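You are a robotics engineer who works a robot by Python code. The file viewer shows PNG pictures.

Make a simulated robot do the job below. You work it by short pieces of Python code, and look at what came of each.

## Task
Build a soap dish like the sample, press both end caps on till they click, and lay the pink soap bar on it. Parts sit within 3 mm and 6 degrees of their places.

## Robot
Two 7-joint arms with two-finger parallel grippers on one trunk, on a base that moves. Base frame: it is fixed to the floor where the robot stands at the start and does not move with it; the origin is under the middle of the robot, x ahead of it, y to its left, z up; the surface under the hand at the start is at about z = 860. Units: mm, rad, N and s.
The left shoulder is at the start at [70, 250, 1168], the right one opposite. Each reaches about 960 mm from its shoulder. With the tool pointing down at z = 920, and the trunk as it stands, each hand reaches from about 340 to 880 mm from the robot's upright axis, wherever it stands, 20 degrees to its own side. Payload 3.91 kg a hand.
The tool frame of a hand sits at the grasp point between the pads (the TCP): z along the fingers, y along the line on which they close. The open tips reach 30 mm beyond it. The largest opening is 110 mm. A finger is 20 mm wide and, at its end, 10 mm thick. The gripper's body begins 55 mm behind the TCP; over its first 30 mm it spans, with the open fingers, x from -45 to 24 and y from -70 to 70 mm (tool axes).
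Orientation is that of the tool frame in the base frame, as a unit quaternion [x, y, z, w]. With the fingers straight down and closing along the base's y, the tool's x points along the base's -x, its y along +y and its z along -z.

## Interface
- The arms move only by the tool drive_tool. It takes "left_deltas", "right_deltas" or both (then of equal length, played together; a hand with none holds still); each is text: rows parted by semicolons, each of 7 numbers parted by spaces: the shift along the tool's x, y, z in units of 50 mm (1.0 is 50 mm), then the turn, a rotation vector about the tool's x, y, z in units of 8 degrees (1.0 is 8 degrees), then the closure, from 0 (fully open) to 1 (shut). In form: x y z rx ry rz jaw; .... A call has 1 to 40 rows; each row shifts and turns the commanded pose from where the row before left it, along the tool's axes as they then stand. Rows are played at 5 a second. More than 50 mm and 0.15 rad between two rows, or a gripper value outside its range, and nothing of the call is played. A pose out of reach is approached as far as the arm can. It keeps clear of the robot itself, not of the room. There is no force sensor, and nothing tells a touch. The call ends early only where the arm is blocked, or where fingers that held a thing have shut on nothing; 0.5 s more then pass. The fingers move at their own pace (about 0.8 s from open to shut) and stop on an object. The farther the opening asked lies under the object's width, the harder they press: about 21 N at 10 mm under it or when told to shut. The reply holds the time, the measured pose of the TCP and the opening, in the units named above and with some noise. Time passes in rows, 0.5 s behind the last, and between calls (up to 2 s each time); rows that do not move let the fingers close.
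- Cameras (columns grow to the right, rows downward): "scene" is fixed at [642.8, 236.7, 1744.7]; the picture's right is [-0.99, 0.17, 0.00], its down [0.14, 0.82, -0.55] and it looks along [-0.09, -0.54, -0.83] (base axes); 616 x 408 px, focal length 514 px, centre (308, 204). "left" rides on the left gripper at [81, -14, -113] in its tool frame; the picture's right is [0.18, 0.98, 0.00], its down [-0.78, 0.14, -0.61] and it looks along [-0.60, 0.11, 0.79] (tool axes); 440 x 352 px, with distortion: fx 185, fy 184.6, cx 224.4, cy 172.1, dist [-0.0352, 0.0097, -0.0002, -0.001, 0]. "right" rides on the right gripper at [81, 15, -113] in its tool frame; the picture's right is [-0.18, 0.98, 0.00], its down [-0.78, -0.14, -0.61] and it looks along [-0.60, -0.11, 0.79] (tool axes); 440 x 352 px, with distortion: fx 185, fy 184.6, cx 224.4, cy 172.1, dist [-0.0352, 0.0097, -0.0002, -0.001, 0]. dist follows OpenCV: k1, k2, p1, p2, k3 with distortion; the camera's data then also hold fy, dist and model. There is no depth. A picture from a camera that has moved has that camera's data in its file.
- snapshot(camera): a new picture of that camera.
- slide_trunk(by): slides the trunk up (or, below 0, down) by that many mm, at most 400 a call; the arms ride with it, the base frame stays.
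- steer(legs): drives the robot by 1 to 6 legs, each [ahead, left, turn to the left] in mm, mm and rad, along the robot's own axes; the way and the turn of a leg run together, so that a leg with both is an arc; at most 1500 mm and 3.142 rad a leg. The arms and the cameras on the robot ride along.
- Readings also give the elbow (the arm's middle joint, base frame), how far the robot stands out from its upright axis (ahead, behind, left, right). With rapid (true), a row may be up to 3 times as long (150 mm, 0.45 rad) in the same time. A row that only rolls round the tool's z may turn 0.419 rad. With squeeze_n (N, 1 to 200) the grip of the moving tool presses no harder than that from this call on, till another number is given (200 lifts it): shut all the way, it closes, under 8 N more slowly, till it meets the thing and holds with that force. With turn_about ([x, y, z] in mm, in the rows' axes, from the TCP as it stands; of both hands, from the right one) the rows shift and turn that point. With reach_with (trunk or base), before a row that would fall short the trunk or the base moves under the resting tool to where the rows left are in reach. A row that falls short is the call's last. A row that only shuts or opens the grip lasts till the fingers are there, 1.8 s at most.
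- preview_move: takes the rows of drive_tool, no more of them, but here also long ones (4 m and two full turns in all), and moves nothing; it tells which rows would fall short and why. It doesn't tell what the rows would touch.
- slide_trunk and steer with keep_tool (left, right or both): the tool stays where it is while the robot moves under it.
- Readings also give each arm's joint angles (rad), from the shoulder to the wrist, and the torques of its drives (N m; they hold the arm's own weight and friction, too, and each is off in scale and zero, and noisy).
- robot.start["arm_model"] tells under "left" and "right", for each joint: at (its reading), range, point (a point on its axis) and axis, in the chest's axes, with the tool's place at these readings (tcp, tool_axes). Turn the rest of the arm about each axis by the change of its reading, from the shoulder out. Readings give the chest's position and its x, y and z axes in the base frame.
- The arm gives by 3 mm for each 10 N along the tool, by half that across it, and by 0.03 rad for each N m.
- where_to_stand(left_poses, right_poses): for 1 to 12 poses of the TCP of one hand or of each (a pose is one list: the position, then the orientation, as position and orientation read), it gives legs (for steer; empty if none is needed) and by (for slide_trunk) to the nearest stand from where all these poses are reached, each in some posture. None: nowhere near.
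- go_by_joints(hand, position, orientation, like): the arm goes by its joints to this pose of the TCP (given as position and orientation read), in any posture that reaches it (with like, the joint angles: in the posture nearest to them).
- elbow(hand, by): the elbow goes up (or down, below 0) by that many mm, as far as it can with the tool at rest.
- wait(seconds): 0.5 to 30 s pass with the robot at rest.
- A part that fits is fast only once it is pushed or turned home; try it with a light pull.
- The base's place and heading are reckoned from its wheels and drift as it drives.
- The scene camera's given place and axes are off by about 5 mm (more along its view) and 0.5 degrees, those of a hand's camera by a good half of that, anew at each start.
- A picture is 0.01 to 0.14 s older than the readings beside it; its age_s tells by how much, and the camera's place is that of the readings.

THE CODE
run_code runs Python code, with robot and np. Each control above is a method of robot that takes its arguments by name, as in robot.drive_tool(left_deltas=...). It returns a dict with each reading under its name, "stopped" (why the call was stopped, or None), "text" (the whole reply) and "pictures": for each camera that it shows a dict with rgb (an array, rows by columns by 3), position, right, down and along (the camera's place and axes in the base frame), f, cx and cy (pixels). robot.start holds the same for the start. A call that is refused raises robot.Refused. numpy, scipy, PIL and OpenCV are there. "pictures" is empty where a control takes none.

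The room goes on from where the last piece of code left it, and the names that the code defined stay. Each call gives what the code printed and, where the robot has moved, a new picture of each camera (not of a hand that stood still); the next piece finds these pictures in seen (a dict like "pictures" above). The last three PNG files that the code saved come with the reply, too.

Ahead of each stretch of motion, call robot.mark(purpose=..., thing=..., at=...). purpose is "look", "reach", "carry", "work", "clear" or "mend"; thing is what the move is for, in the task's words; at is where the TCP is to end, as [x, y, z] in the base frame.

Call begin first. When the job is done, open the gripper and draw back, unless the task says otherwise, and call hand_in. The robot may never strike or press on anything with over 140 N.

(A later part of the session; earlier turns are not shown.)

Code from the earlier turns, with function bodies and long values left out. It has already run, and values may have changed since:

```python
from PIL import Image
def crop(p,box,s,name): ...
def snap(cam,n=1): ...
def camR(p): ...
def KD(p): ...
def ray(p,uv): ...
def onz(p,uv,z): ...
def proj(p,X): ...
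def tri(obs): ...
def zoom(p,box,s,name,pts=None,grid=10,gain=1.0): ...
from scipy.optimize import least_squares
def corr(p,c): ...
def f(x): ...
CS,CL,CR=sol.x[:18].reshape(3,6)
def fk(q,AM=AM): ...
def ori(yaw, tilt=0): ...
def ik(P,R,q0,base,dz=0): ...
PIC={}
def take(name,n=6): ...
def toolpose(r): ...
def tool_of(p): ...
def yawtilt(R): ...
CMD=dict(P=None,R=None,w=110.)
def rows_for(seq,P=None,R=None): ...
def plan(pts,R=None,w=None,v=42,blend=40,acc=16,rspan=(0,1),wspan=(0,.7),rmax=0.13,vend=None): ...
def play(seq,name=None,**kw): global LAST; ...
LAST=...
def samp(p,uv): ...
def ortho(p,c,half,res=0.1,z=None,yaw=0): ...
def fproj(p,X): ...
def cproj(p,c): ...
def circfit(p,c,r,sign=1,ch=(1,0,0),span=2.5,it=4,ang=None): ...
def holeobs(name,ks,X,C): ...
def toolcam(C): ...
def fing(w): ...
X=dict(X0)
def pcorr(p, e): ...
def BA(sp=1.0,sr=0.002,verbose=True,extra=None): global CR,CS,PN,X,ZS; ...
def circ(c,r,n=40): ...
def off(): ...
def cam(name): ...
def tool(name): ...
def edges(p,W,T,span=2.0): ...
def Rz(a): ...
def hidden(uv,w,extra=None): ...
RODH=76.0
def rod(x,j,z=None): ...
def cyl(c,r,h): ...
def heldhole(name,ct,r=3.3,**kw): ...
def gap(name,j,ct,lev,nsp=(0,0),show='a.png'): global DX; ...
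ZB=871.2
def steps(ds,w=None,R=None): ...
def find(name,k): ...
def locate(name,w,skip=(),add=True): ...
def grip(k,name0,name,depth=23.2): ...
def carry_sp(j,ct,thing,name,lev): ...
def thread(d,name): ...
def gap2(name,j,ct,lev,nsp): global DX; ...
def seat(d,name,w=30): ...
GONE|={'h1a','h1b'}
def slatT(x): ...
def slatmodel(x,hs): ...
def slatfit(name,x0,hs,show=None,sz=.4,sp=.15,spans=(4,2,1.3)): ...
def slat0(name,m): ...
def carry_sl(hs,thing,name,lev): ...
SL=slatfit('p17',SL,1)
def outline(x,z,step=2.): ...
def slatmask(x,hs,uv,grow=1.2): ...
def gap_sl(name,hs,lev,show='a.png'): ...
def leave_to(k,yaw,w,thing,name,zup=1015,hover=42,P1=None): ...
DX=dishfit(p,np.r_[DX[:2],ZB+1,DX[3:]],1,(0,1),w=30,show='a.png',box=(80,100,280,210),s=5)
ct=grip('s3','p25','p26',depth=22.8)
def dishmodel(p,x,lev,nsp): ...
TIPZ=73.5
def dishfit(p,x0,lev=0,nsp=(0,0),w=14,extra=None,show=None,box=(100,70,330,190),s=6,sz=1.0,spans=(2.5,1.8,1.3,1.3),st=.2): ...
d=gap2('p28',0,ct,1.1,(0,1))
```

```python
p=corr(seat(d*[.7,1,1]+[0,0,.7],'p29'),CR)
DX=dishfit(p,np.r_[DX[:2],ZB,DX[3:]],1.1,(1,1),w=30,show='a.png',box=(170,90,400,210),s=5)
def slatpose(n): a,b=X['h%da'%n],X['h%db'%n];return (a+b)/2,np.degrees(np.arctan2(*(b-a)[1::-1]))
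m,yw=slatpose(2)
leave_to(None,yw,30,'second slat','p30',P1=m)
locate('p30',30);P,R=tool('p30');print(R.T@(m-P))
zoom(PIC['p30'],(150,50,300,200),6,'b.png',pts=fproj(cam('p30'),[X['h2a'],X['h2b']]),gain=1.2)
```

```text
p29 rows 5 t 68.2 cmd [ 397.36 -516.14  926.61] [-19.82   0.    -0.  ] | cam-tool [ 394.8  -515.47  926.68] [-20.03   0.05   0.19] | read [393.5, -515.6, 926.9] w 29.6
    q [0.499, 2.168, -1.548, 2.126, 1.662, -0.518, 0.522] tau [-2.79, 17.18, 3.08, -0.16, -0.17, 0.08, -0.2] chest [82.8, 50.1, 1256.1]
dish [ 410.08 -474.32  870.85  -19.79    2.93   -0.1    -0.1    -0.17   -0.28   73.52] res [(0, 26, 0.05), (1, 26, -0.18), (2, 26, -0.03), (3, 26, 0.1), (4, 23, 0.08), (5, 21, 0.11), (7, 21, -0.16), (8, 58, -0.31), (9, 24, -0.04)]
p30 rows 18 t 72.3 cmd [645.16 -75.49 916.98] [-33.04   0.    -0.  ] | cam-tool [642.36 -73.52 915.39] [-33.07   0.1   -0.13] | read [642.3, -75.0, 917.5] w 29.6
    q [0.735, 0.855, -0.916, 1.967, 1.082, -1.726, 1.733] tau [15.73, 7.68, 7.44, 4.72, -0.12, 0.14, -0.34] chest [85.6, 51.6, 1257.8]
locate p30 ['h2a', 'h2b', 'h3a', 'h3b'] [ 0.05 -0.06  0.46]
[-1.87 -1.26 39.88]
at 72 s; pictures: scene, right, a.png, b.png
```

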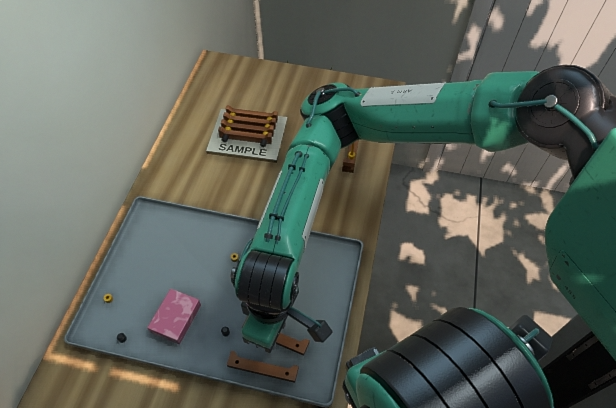

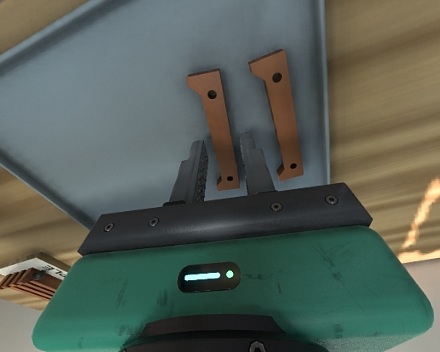

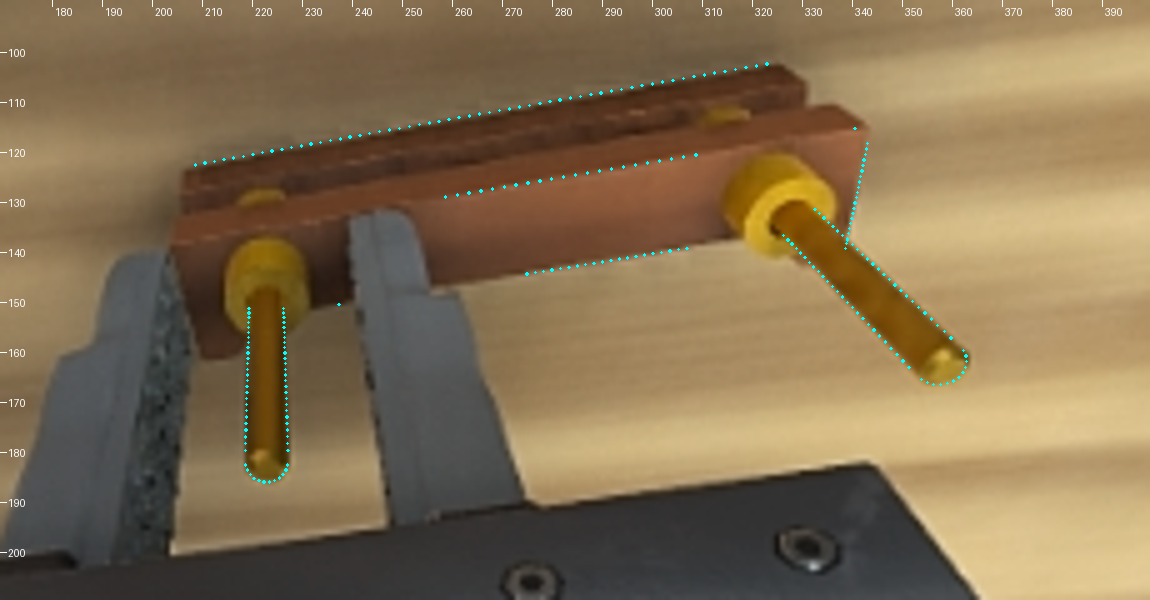

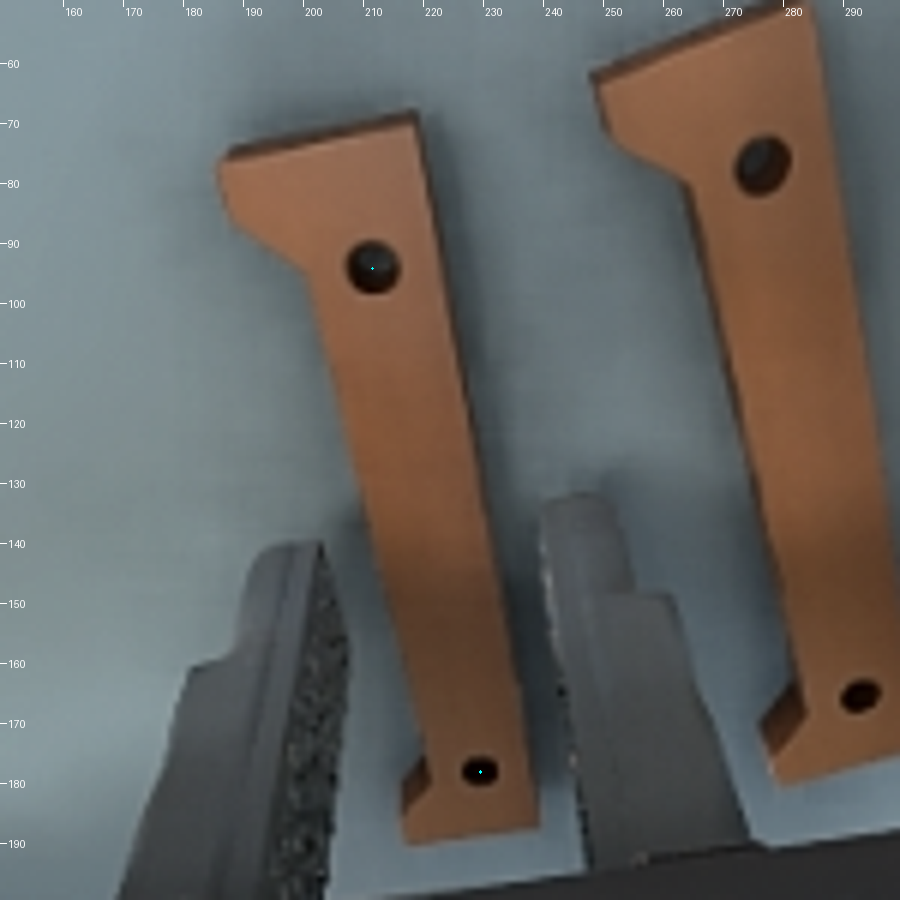

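```python
def grip_sl(n,name0,name,hs):
    global SL
    m,yw=slatpose(n);P,R=tool(name0)
    seq=plan([CMD['P']+m+[0,0,21.5]-P],acc=9);seq.append((seq[-1][0],seq[-1][1],0))
    play(seq,name,squeeze_n=20);GONE.update({'h%da'%n,'h%db'%n});locate(name,18);print(slat0(name,m))
    SL=slatfit(name,slat0(name,m),hs,'c.png');assert 16<LAST['right_gripper_width']<19
def gap_sl(name,hs,lev,show='a.png'):
    p=corr(PIC[name],CR);x0=np.r_[DX[:2],ZB,DX[3],0];x=x0.copy()
    def mod(x):
        W,T,K=outline(x,20*lev,.8);N=np.c_[-T[:,1],T[:,0],0*T[:,0]]*((K!=1)&(K!=7))[:,None];return W+N*x[4],T,K
    for span in(2,1.5,1.1):
        W,T,K=mod(x);E,n,pk=edges(p,W,T,span);uv=fproj(p,W)
        ok=~hidden(uv,18)&~slatmask(SL,hs,uv)&(pk>4)&(uv[:,1]<135)
        wt=np.where(uv[:,1]>75,.4,1)
        f=lambda x:np.r_[(wt*((fproj(p,mod(x)[0])-E)*n).sum(1))[ok],(x[2]-x0[2])*1.5,(x[3]-x0[3])/.15,x[4]*3]
        so=least_squares(f,x,loss='soft_l1',f_scale=.3);x=so.x
    r=so.fun[:-3]/wt[ok]
    print('base',x,[(k,int((K[ok]==k).sum()),round(float(np.median(r[K[ok]==k])),2)) for k in range(8) if (K[ok]==k).any()])
    P,R=tool_of(PIC[name]);Rs,o=slatT(SL);H=[P+R@(o+Rs@[s*hs*44,0,12]) for s in(-1,1)]
    d=[rod(x,j)-H[j] for j in(0,1)];dy=x[3]+90-np.degrees(np.arctan2(*(H[1]-H[0])[1::-1]))
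    print('tip - hole',d,'dyaw',dy)
    zoom(p,(175,45,245,125),12,show,pts=fproj(p,mod(x)[0])[ok],gain=1.3)
    return (d[0]+d[1])/2,dy
def scenecheck(name,lev):
    s=corr(snap('scene',10),CS);P,R=tool_of(PIC[name]);Rs,o=slatT(SL);H=[]
    for sg in(-1,1):
        h=P+R@(o+Rs@[sg*44,0,0]);c=circfit(s,h,3.3,span=3.5);print('scene hole',c,c[0]-h)
    h=rod(DX,1,20*lev+10);print('scene spacer',circfit(s,h,7,sign=-1,ch=(0,1,-1),span=4,ang=np.r_[np.linspace(-70,10,10),np.linspace(130,210,10)]))
    zoom(s,(320,80,390,180),9,'b.png',gain=1.5)
grip_sl(2,'p30','p31',-1)
DX[:4]=[409.9,-474.7,ZB,-19.65]
carry_sl(-1,'second slat','p32',1.1)
slatfit('p32',SL,-1)
d,dy=gap_sl('p32',-1,1.1);scenecheck('p32',1.1)
```

```text
p31 rows 4 t 73.7 cmd [645.91 -77.61 898.6 ] [-33.04   0.    -0.  ] | cam-tool [644.41 -77.23 898.47] [-32.96   0.25  -0.12] | read [643.7, -76.9, 900.7] w 17.1
    q [0.71, 0.855, -0.925, 1.943, 1.059, -1.691, 1.712] tau [15.31, 7.31, 7.17, 4.89, 0.0, 0.07, -0.33] chest [85.5, 51.5, 1257.8]
locate p31 ['h3a', 'h3b'] [-0.36  0.63 -0.27]
[ 1.14  0.   22.23  0.   -0.26  0.    3.35]
slat [ 0.84  0.01 22.26  0.04 -0.27 -0.13  3.43] res [(0, 27, 0.03, 0.12), (1, 35, 0.04, 0.16), (2, 23, -0.06, 0.11), (3, 36, 0.12, 0.14), (4, 36, -0.21, 0.09)]
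p32 rows 21 t 78.3 cmd [ 412.59 -473.61  986.26] [70.39  0.    0.  ] | cam-tool [ 409.51 -472.83  987.28] [70.13 -0.04 -0.13] | read [407.4, -473.0, 989.5] w 17.1
    q [0.747, 2.257, -1.487, 2.262, 1.614, -0.806, -0.953] tau [-4.33, 12.35, 4.84, -0.71, -0.01, -0.11, -0.26] chest [83.8, 50.5, 1258.8]
slat [ 0.42  0.18 22.67  0.14 -0.25  0.09  3.41] res [(0, 27, -0.26, 0.63), (1, 35, 0.09, 0.19), (2, 23, -0.29, 0.25), (3, 36, 0.17, 0.45), (4, 36, -0.15, 0.07)]
base [ 410.57 -475.04  871.23  -20.04    0.46] [(0, 96, -0.11), (6, 6, 0.05), (7, 29, -0.04)]
tip - hole [array([ 1.16, -1.43, -5.56]), array([ 1.35, -1.5 , -6.04])] dyaw -0.1321864868422864
scene hole (array([ 423.64, -431.34,  965.26]), np.float64(2.8997012820944312), np.float64(0.22302518334002067)) [-0.6   0.92  0.  ]
scene hole (array([ 395.72, -514.54,  964.79]), np.float64(5.04132279005873), np.float64(0.7587040041529556)) [1.43 0.46 0.  ]
scene spacer (array([ 425.53, -432.69,  903.2 ]), np.float64(7.69615507255149), np.float64(0.23068408434190277))
at 78 s; pictures: scene, right, c.png, a.png, b.png
```

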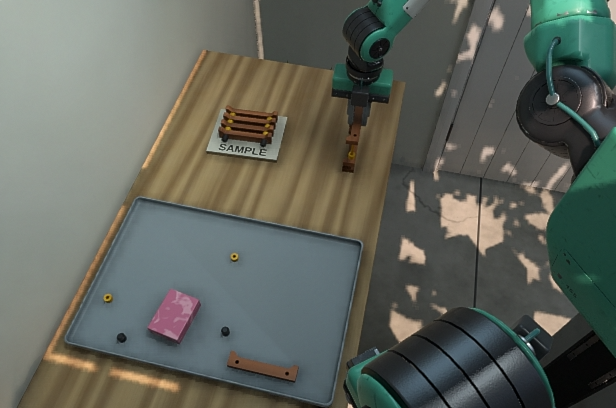

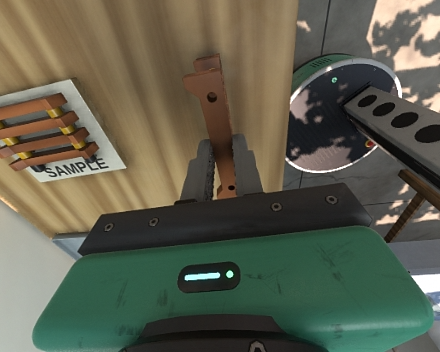

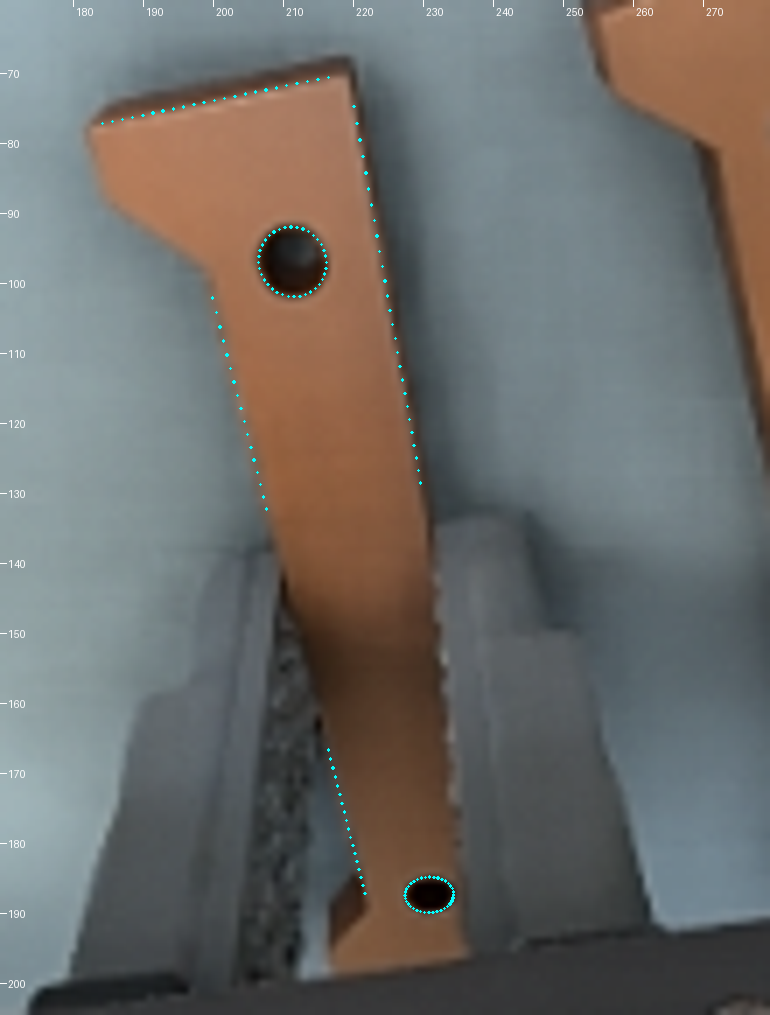

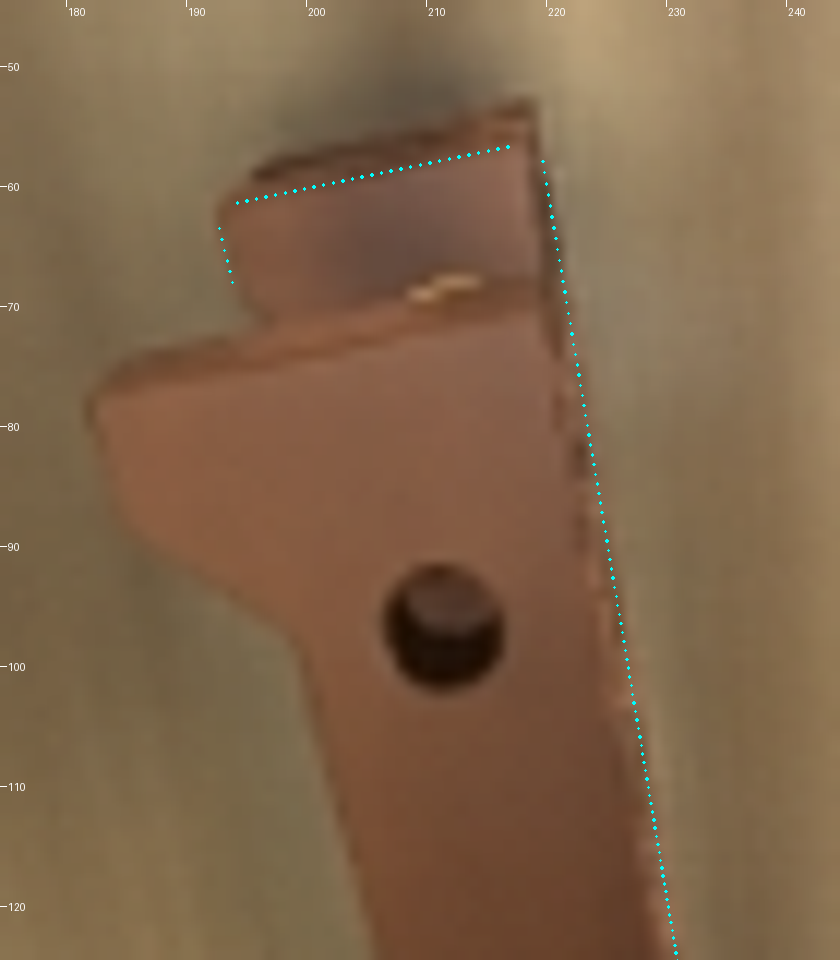

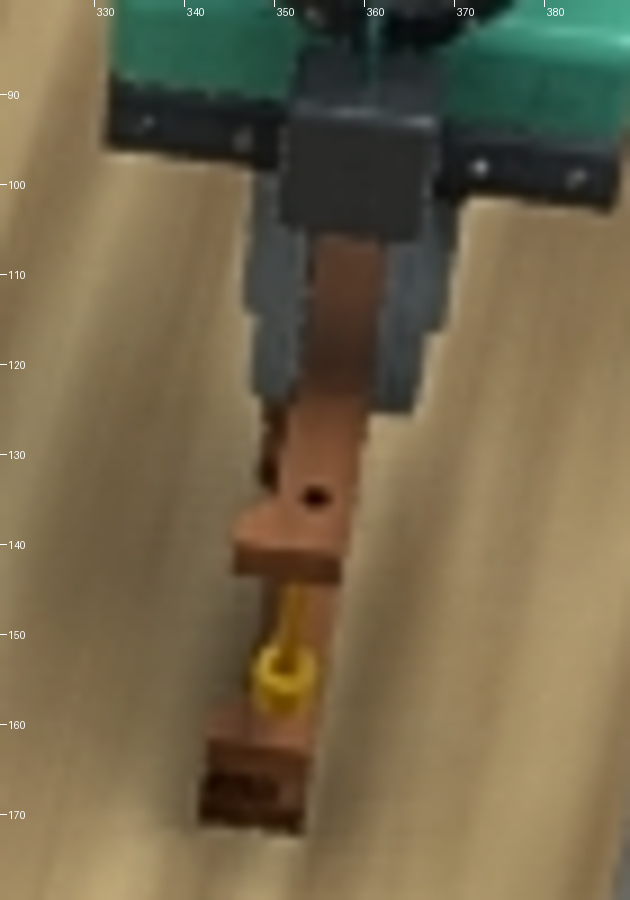

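```python
play(steps([[1.3,-1.15,-2],[0,0,-2]]),'p33')
d,dy=gap_sl('p33',-1,1.1);scenecheck('p33',1.1)
```

```text
p33 rows 2 t 79.1 cmd [ 413.89 -474.76  982.26] [70.39  0.    0.  ] | cam-tool [ 410.59 -473.21  982.74] [70.25 -0.09 -0.07] | read [409.9, -473.0, 985.3] w 17.1
    q [0.745, 2.246, -1.492, 2.255, 1.607, -0.803, -0.949] tau [-4.64, 12.6, 5.13, -0.06, -0.11, 0.03, -0.19] chest [84.0, 50.3, 1258.8]
base [ 409.32 -474.75  871.23  -19.84    0.4 ] [(0, 94, -0.11), (6, 6, 0.09), (7, 29, 0.06)]
tip - hole [array([-1.09, -0.83, -0.98]), array([-1.02, -0.85, -1.53])] dyaw -0.05036716858218426
scene hole (array([ 425.3 , -433.22,  960.76]), np.float64(3.0087354252545007), np.float64(0.14135807988713556)) [ 0.07 -0.64  0.  ]
scene hole (array([ 396.45, -515.5 ,  960.21]), np.float64(5.63082343267434), np.float64(0.8950849666348575)) [ 1.02 -0.12  0.  ]
scene spacer (array([ 425.63, -432.61,  903.2 ]), np.float64(7.620737044074873), np.float64(0.2431828455173408))
at 79 s; pictures: scene, right, a.png, b.png
```

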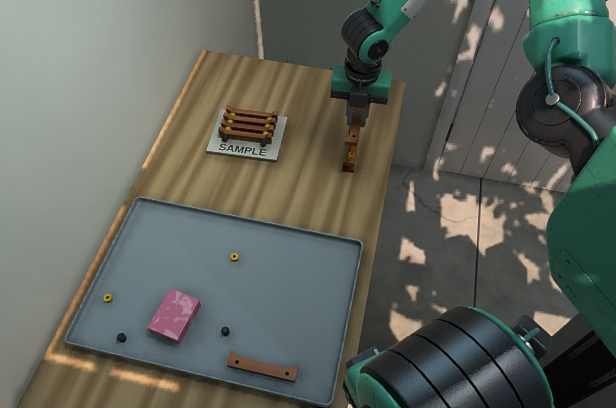

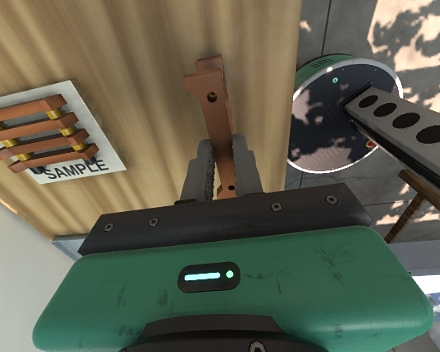

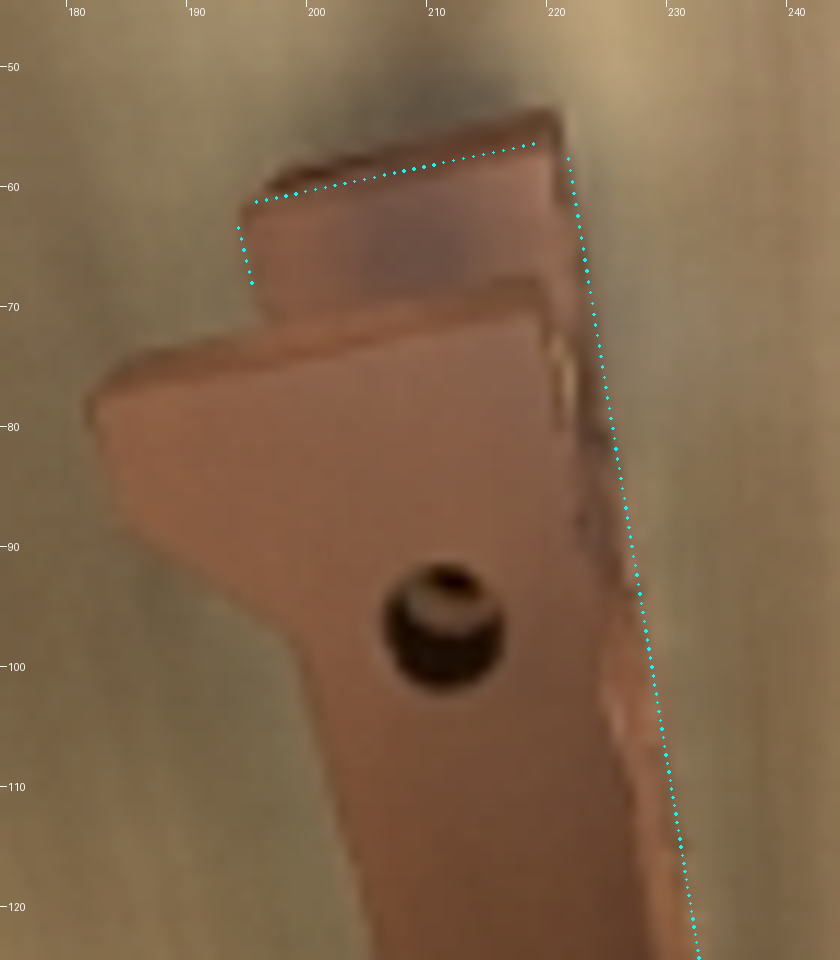

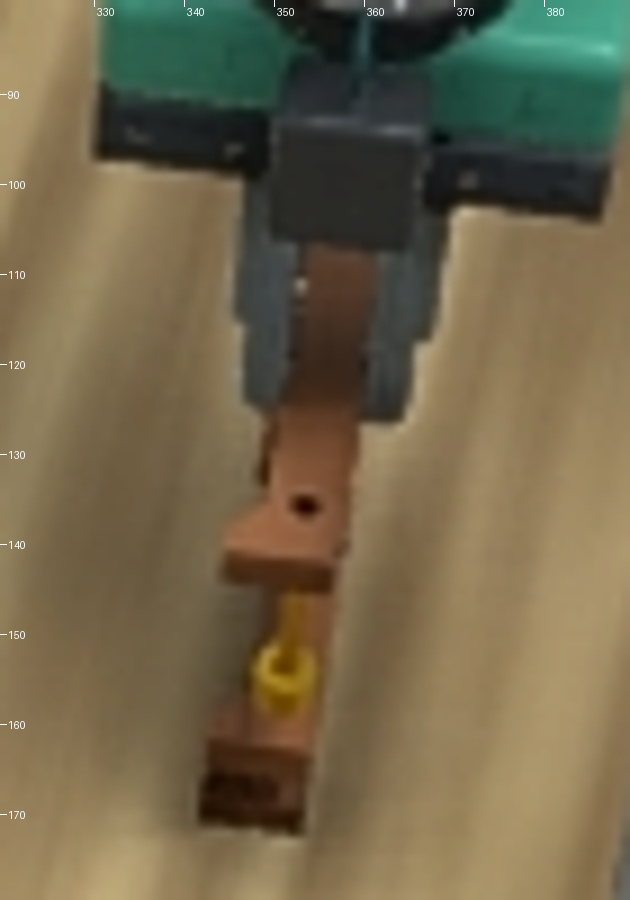

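```python
play(steps([[-.45,-.55,-1],[0,0,-2.5],[0,0,-3.5],[0,0,-5],[0,0,-6]]),'p34')
d,dy=gap_sl('p34',-1,1.1)
zoom(PIC['p34'],(170,50,280,205),6,'b.png',gain=1.4)
```

```text
p34 rows 5 t 80.7 cmd [ 413.44 -475.31  964.26] [70.39  0.    0.  ] | cam-tool [ 410.57 -474.01  966.05] [70.17 -0.09 -0.11] | read [411.2, -475.1, 966.6] w 17.1
    q [0.733, 2.21, -1.525, 2.238, 1.564, -0.764, -0.92] tau [-3.42, 13.08, 5.04, -0.62, 0.04, 0.07, -0.26] chest [84.0, 50.4, 1258.8]
base [ 409.29 -475.56  871.23  -19.69    0.61] [(0, 84, -0.14), (6, 6, 0.1), (7, 29, -0.0)]
tip - hole [array([-0.96, -0.89, 15.71]), array([-1.21, -0.8 , 15.16])] dyaw 0.170880067238258
at 81 s; pictures: scene, right, a.png, b.png
```

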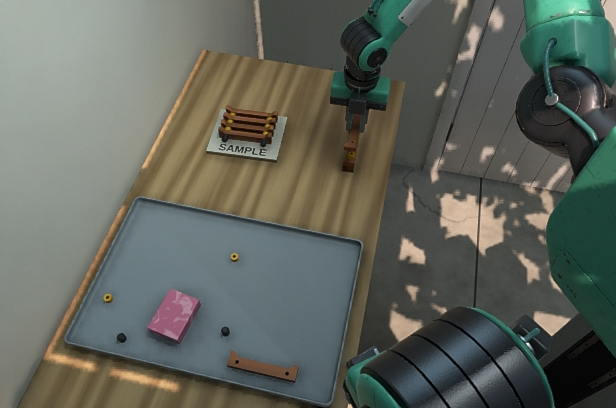

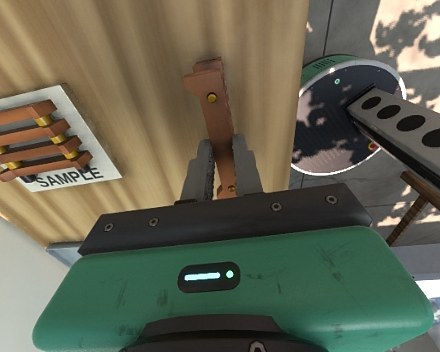

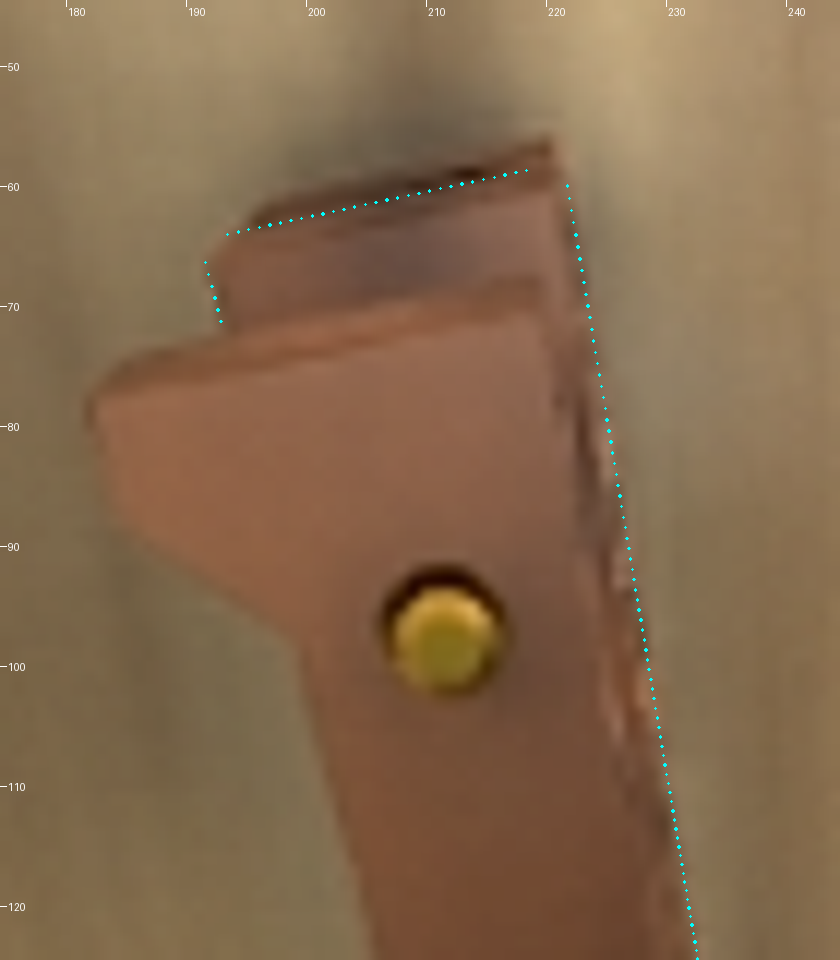

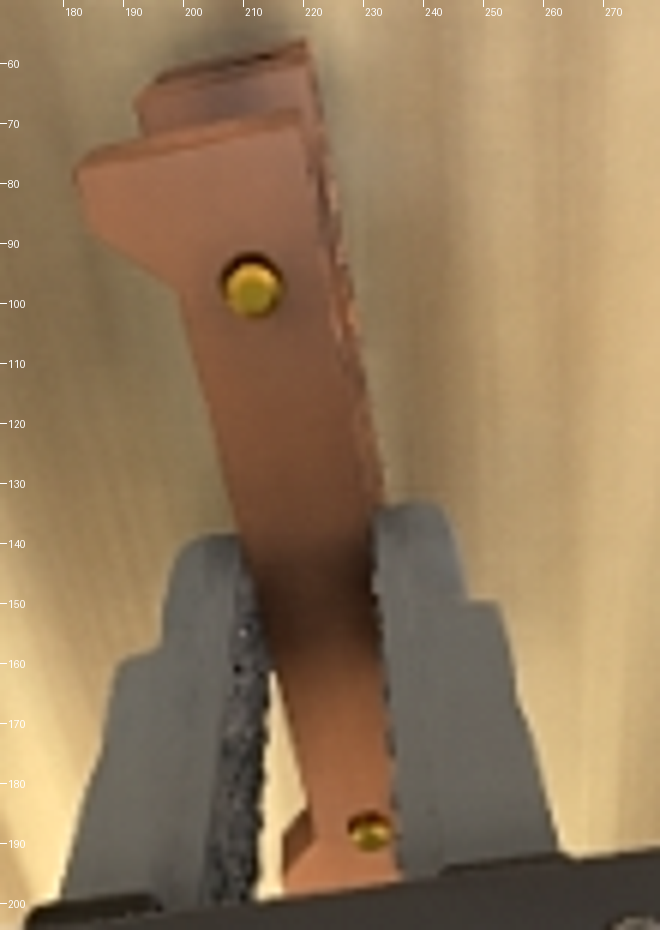

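```python
p=corr(seat(np.array([-.1,0,-28.4]),'p35',w=32),CR)
zoom(p,(150,45,300,205),6,'a.png',pts=fproj(p,outline(np.r_[DX[:2],ZB,DX[3]],44)[0]),gain=1.3)
leave_to('s5',0,32,'fifth spacer','p36')
c,ok=find('p36','s5')
zoom(PIC['p36'],(170,90,280,190),8,'b.png',pts=fproj(corr(PIC['p36'],CR),c),gain=1.2)
```

```text
p35 rows 5 t 82.0 cmd [ 413.34 -475.31  936.86] [70.39  0.    0.  ] | cam-tool [ 410.95 -473.64  938.48] [70.15 -0.13  0.04] | read [411.2, -475.6, 941.3] w 31.9
    q [0.717, 2.15, -1.573, 2.211, 1.499, -0.714, -0.871] tau [-2.95, 13.72, 4.68, 0.19, -0.06, -0.16, -0.35] chest [84.1, 50.4, 1258.8]
p36 rows 15 t 85.6 cmd [ 699.83 -245.89  915.33] [ 0.  0. -0.] | cam-tool [ 698.04 -244.58  915.86] [-0.22 -0.   -0.24] | read [697.0, -244.2, 916.1] w 31.9
    q [0.737, 1.19, -0.929, 1.812, 1.258, -1.494, 0.799] tau [14.04, 11.44, 8.62, 3.19, 0.06, 0.04, -0.3] chest [84.9, 51.5, 1257.8]
found s5 [ 698.56 -246.95  874.33] 3.3 0.11 vs map [ 0.74 -0.86  0.  ] from tool [  0.52  -2.37 -41.53]
at 86 s; pictures: scene, right, a.png, b.png
```

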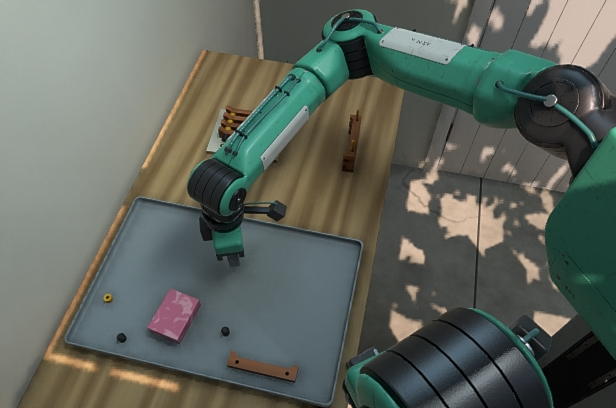

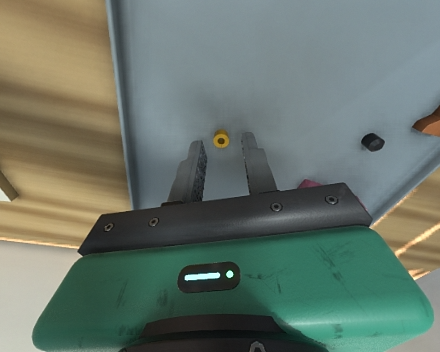

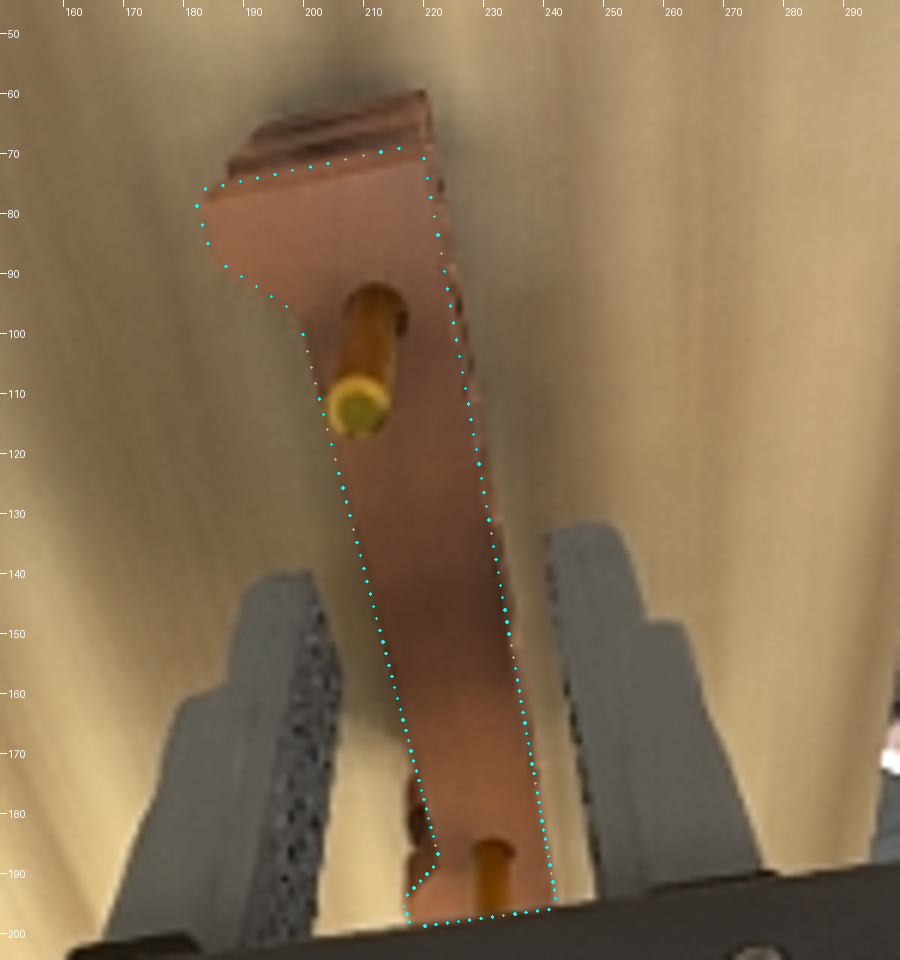

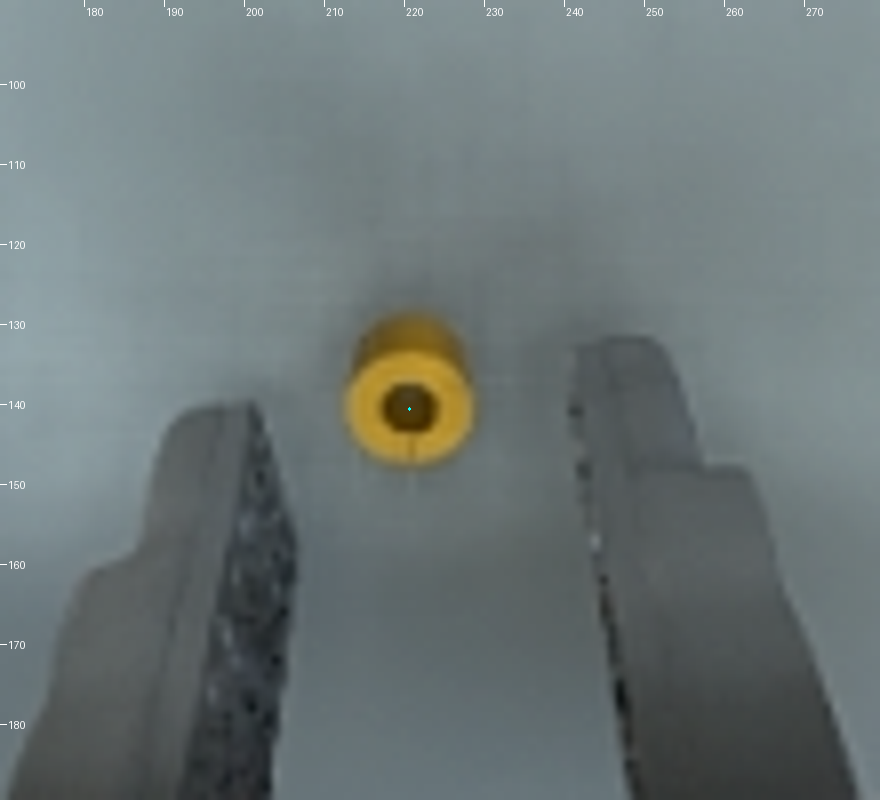

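```python
ct=grip('s5','p36','p37',depth=22.8)
DX[:4]=[410.6,-474.3,ZB,-19.75]
carry_sp(1,ct,'fifth spacer','p38',2.2)
d=gap('p38',1,ct,2.2,(0,0))
```

```text
locate p36 ['s5'] [-0.52  0.8  -0.37]
p37 rows 4 t 87.8 cmd [ 700.15 -248.21  896.97] [ 0.  0. -0.] | cam-tool [ 698.31 -247.89  897.73] [-0.02 -0.01 -0.08] | read [698.5, -249.5, 899.9] w 13.5
    q [0.712, 1.182, -0.935, 1.785, 1.243, -1.459, 0.784] tau [13.71, 11.64, 7.95, 3.47, -0.1, 0.02, -0.31] chest [84.9, 51.5, 1257.8]
in hand (array([ 0.29, -0.03, 23.4 ]), np.float64(3.359932174784539), np.float64(0.07892315457237849))
p38 rows 14 t 91.0 cmd [ 428.15 -432.95  984.9 ] [-19.75   0.    -0.  ] | cam-tool [ 425.8  -431.67  984.47] [-19.74  -0.07  -0.28] | read [425.2, -432.7, 985.2] w 13.4
    q [0.702, 2.192, -1.396, 2.327, 1.539, -0.838, 0.801] tau [-2.56, 12.07, 5.64, 0.61, 0.03, -0.03, -0.34] chest [83.9, 50.8, 1256.8]
dish [ 410.03 -474.56  871.09  -19.6     2.9    -0.1    -0.26   -0.23    0.07   73.53] res [(0, 18, -0.03), (1, 18, 0.01), (2, 11, -0.05), (3, 13, 0.0), (4, 58, 0.01), (5, 29, 0.17), (6, 17, 0.04), (7, 11, 0.11), (8, 58, -0.33), (9, 12, -0.22)]
held [ 0.17 -0.05 23.4 ] 3.29 0.13 tip - part bottom [-0.82 -1.3  -4.98]
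at 91 s; pictures: scene, right, a.png
```

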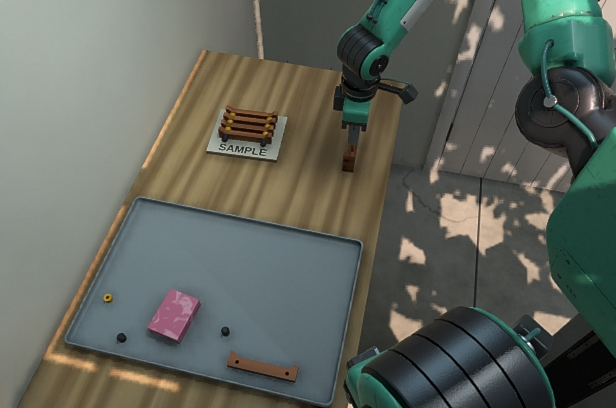

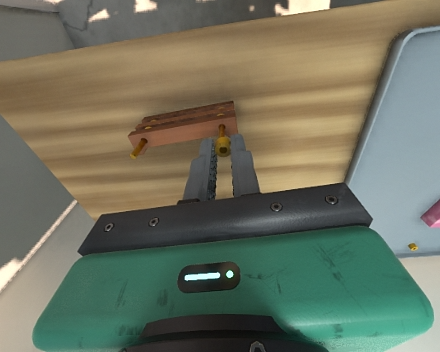

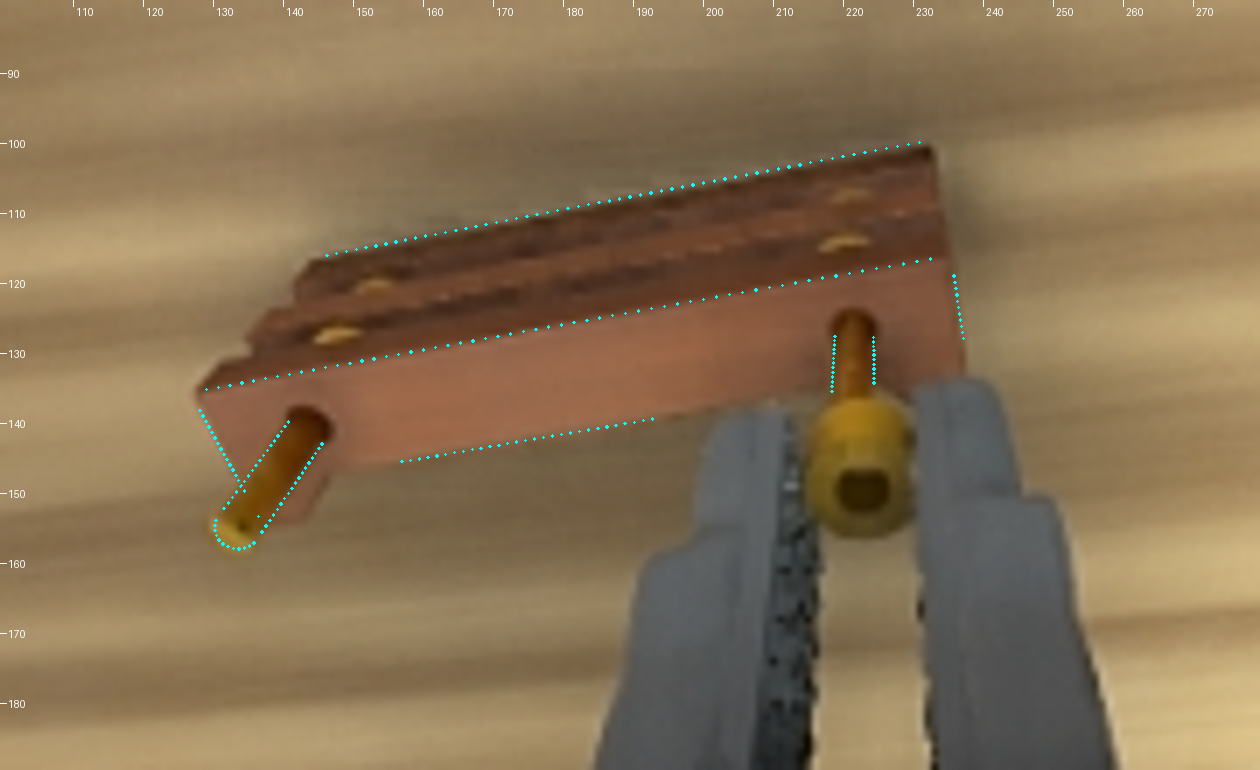

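```python
thread(np.array([-1.0,-1.15,d[2]+.5]),'p39')
d=gap2('p39',1,ct,2.2,(0,0))
BA(sp=.7,sr=.001,verbose=False);print(X['s6'],X['cap1'],X['cap2'])
```

```text
p39 rows 5 t 92.3 cmd [ 427.15 -434.1   963.41] [-19.75   0.    -0.  ] | cam-tool [ 423.86 -434.31  964.55] [-19.81   0.05  -0.09] | read [424.4, -433.2, 966.1] w 13.4
    q [0.686, 2.154, -1.438, 2.311, 1.482, -0.798, 0.834] tau [-1.27, 14.23, 5.0, 0.7, -0.13, -0.15, -0.25] chest [85.0, 49.9, 1257.5]
dish [ 409.3  -475.49  871.07  -19.39    2.93   -0.11   -0.16   -0.24    0.14   73.53] res [(0, 18, 0.02), (1, 18, -0.0), (4, 58, 0.0), (5, 28, 0.17), (6, 16, 0.1), (7, 2, 0.43), (8, 58, -0.45), (9, 12, -0.25)]
seat - part bottom [  0.38   0.29 -17.08]
cost 30.55074024959267 CR [ 0.81  0.14 -0.15 -0.01  0.15  0.17] [0.24 0.28 0.78 0.08 0.07 0.07] Z [874.48 876.16 871.01 874.76   2.77  -0.  ] [0.77 0.77 1.28 1.14 0.46 1.  ]
[ 935.09 -200.92  874.48] [ 727.9  -101.17  874.76] [ 909.14 -120.99  874.76]
at 92 s; pictures: scene, right, a.png
```

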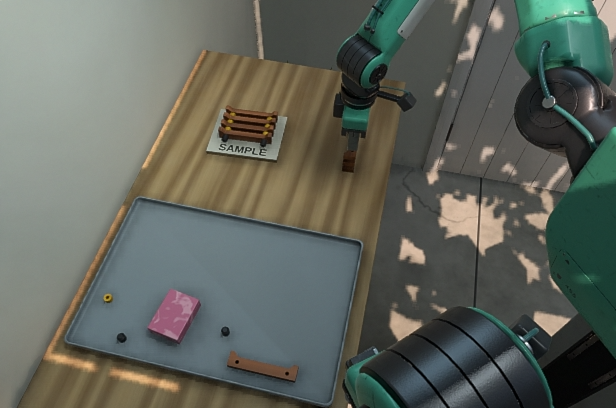

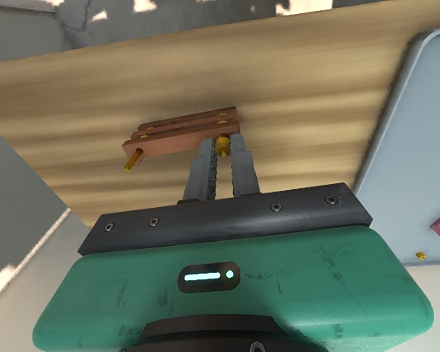

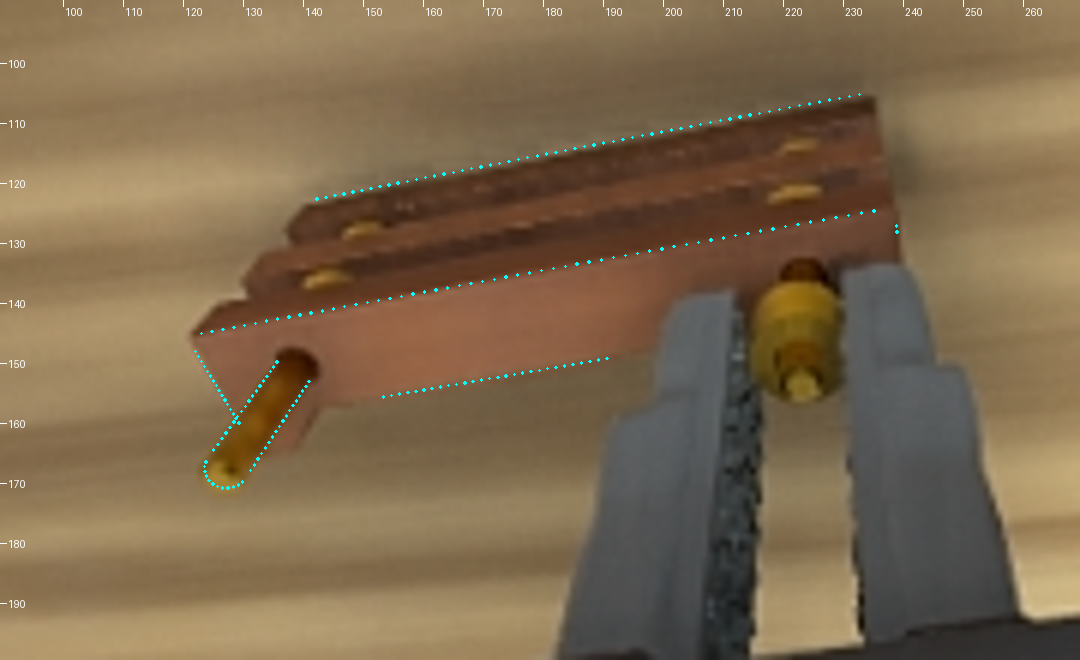

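```python
p=corr(seat(d*[.5,.5,1]+[0,0,.7],'p40'),CR)
DX=dishfit(p,np.r_[DX[:2],ZB,DX[3:]],2.2,(0,1),w=30)
sc2=corr(snap('scene',8),CS)
zoom(sc2,(0,0,310,408),3,'a.png',grid=20,gain=1.2)
zoom(sc2,(320,0,440,160),7,'b.png',gain=1.6)
Image.fromarray(np.vstack([np.hstack([np.array(zoom(PIC[n],(0,0,440,260),2,None,grid=40)) for n in row]) for row in [['r0','p1'],['p12','p17']]])).save('c.png')
print(onz(sc2,[(204,50),(18,407)],859.3))
print(onz(cam('p1'),[(0,141),(170,195)],859.3),onz(cam('p2'),[(0,184),(105,212)],859.3))
```

```text
p40 rows 4 t 93.3 cmd [ 427.34 -433.96  948.03] [-19.75   0.    -0.  ] | cam-tool [ 424.6  -432.87  949.4 ] [-19.84   0.1   -0.17] | read [422.9, -434.1, 951.6] w 29.6
    q [0.674, 2.121, -1.463, 2.297, 1.438, -0.775, 0.866] tau [-1.65, 14.01, 4.88, 0.12, 0.02, -0.06, -0.37] chest [84.6, 50.1, 1257.5]
dish [ 410.4  -474.52  870.98  -19.72    2.91   -0.08   -0.24   -0.17    0.19   73.57] res [(0, 18, -0.08), (1, 18, 0.08), (2, 11, -0.0), (3, 11, 0.06), (4, 23, 0.04), (5, 12, 0.38), (6, 16, 0.17), (8, 58, -0.29), (9, 24, -0.2)]
[[ 718.16 -877.45  859.3 ]
 [1076.8   -33.68  859.3 ]]
[[ 762.74 -807.31  859.3 ]
 [ 908.82 -429.99  859.3 ]] [[ 817.26 -613.66  859.3 ]
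 [ 880.54 -445.51  859.3 ]]
at 93 s; pictures: scene, right, a.png, b.png, c.png
```

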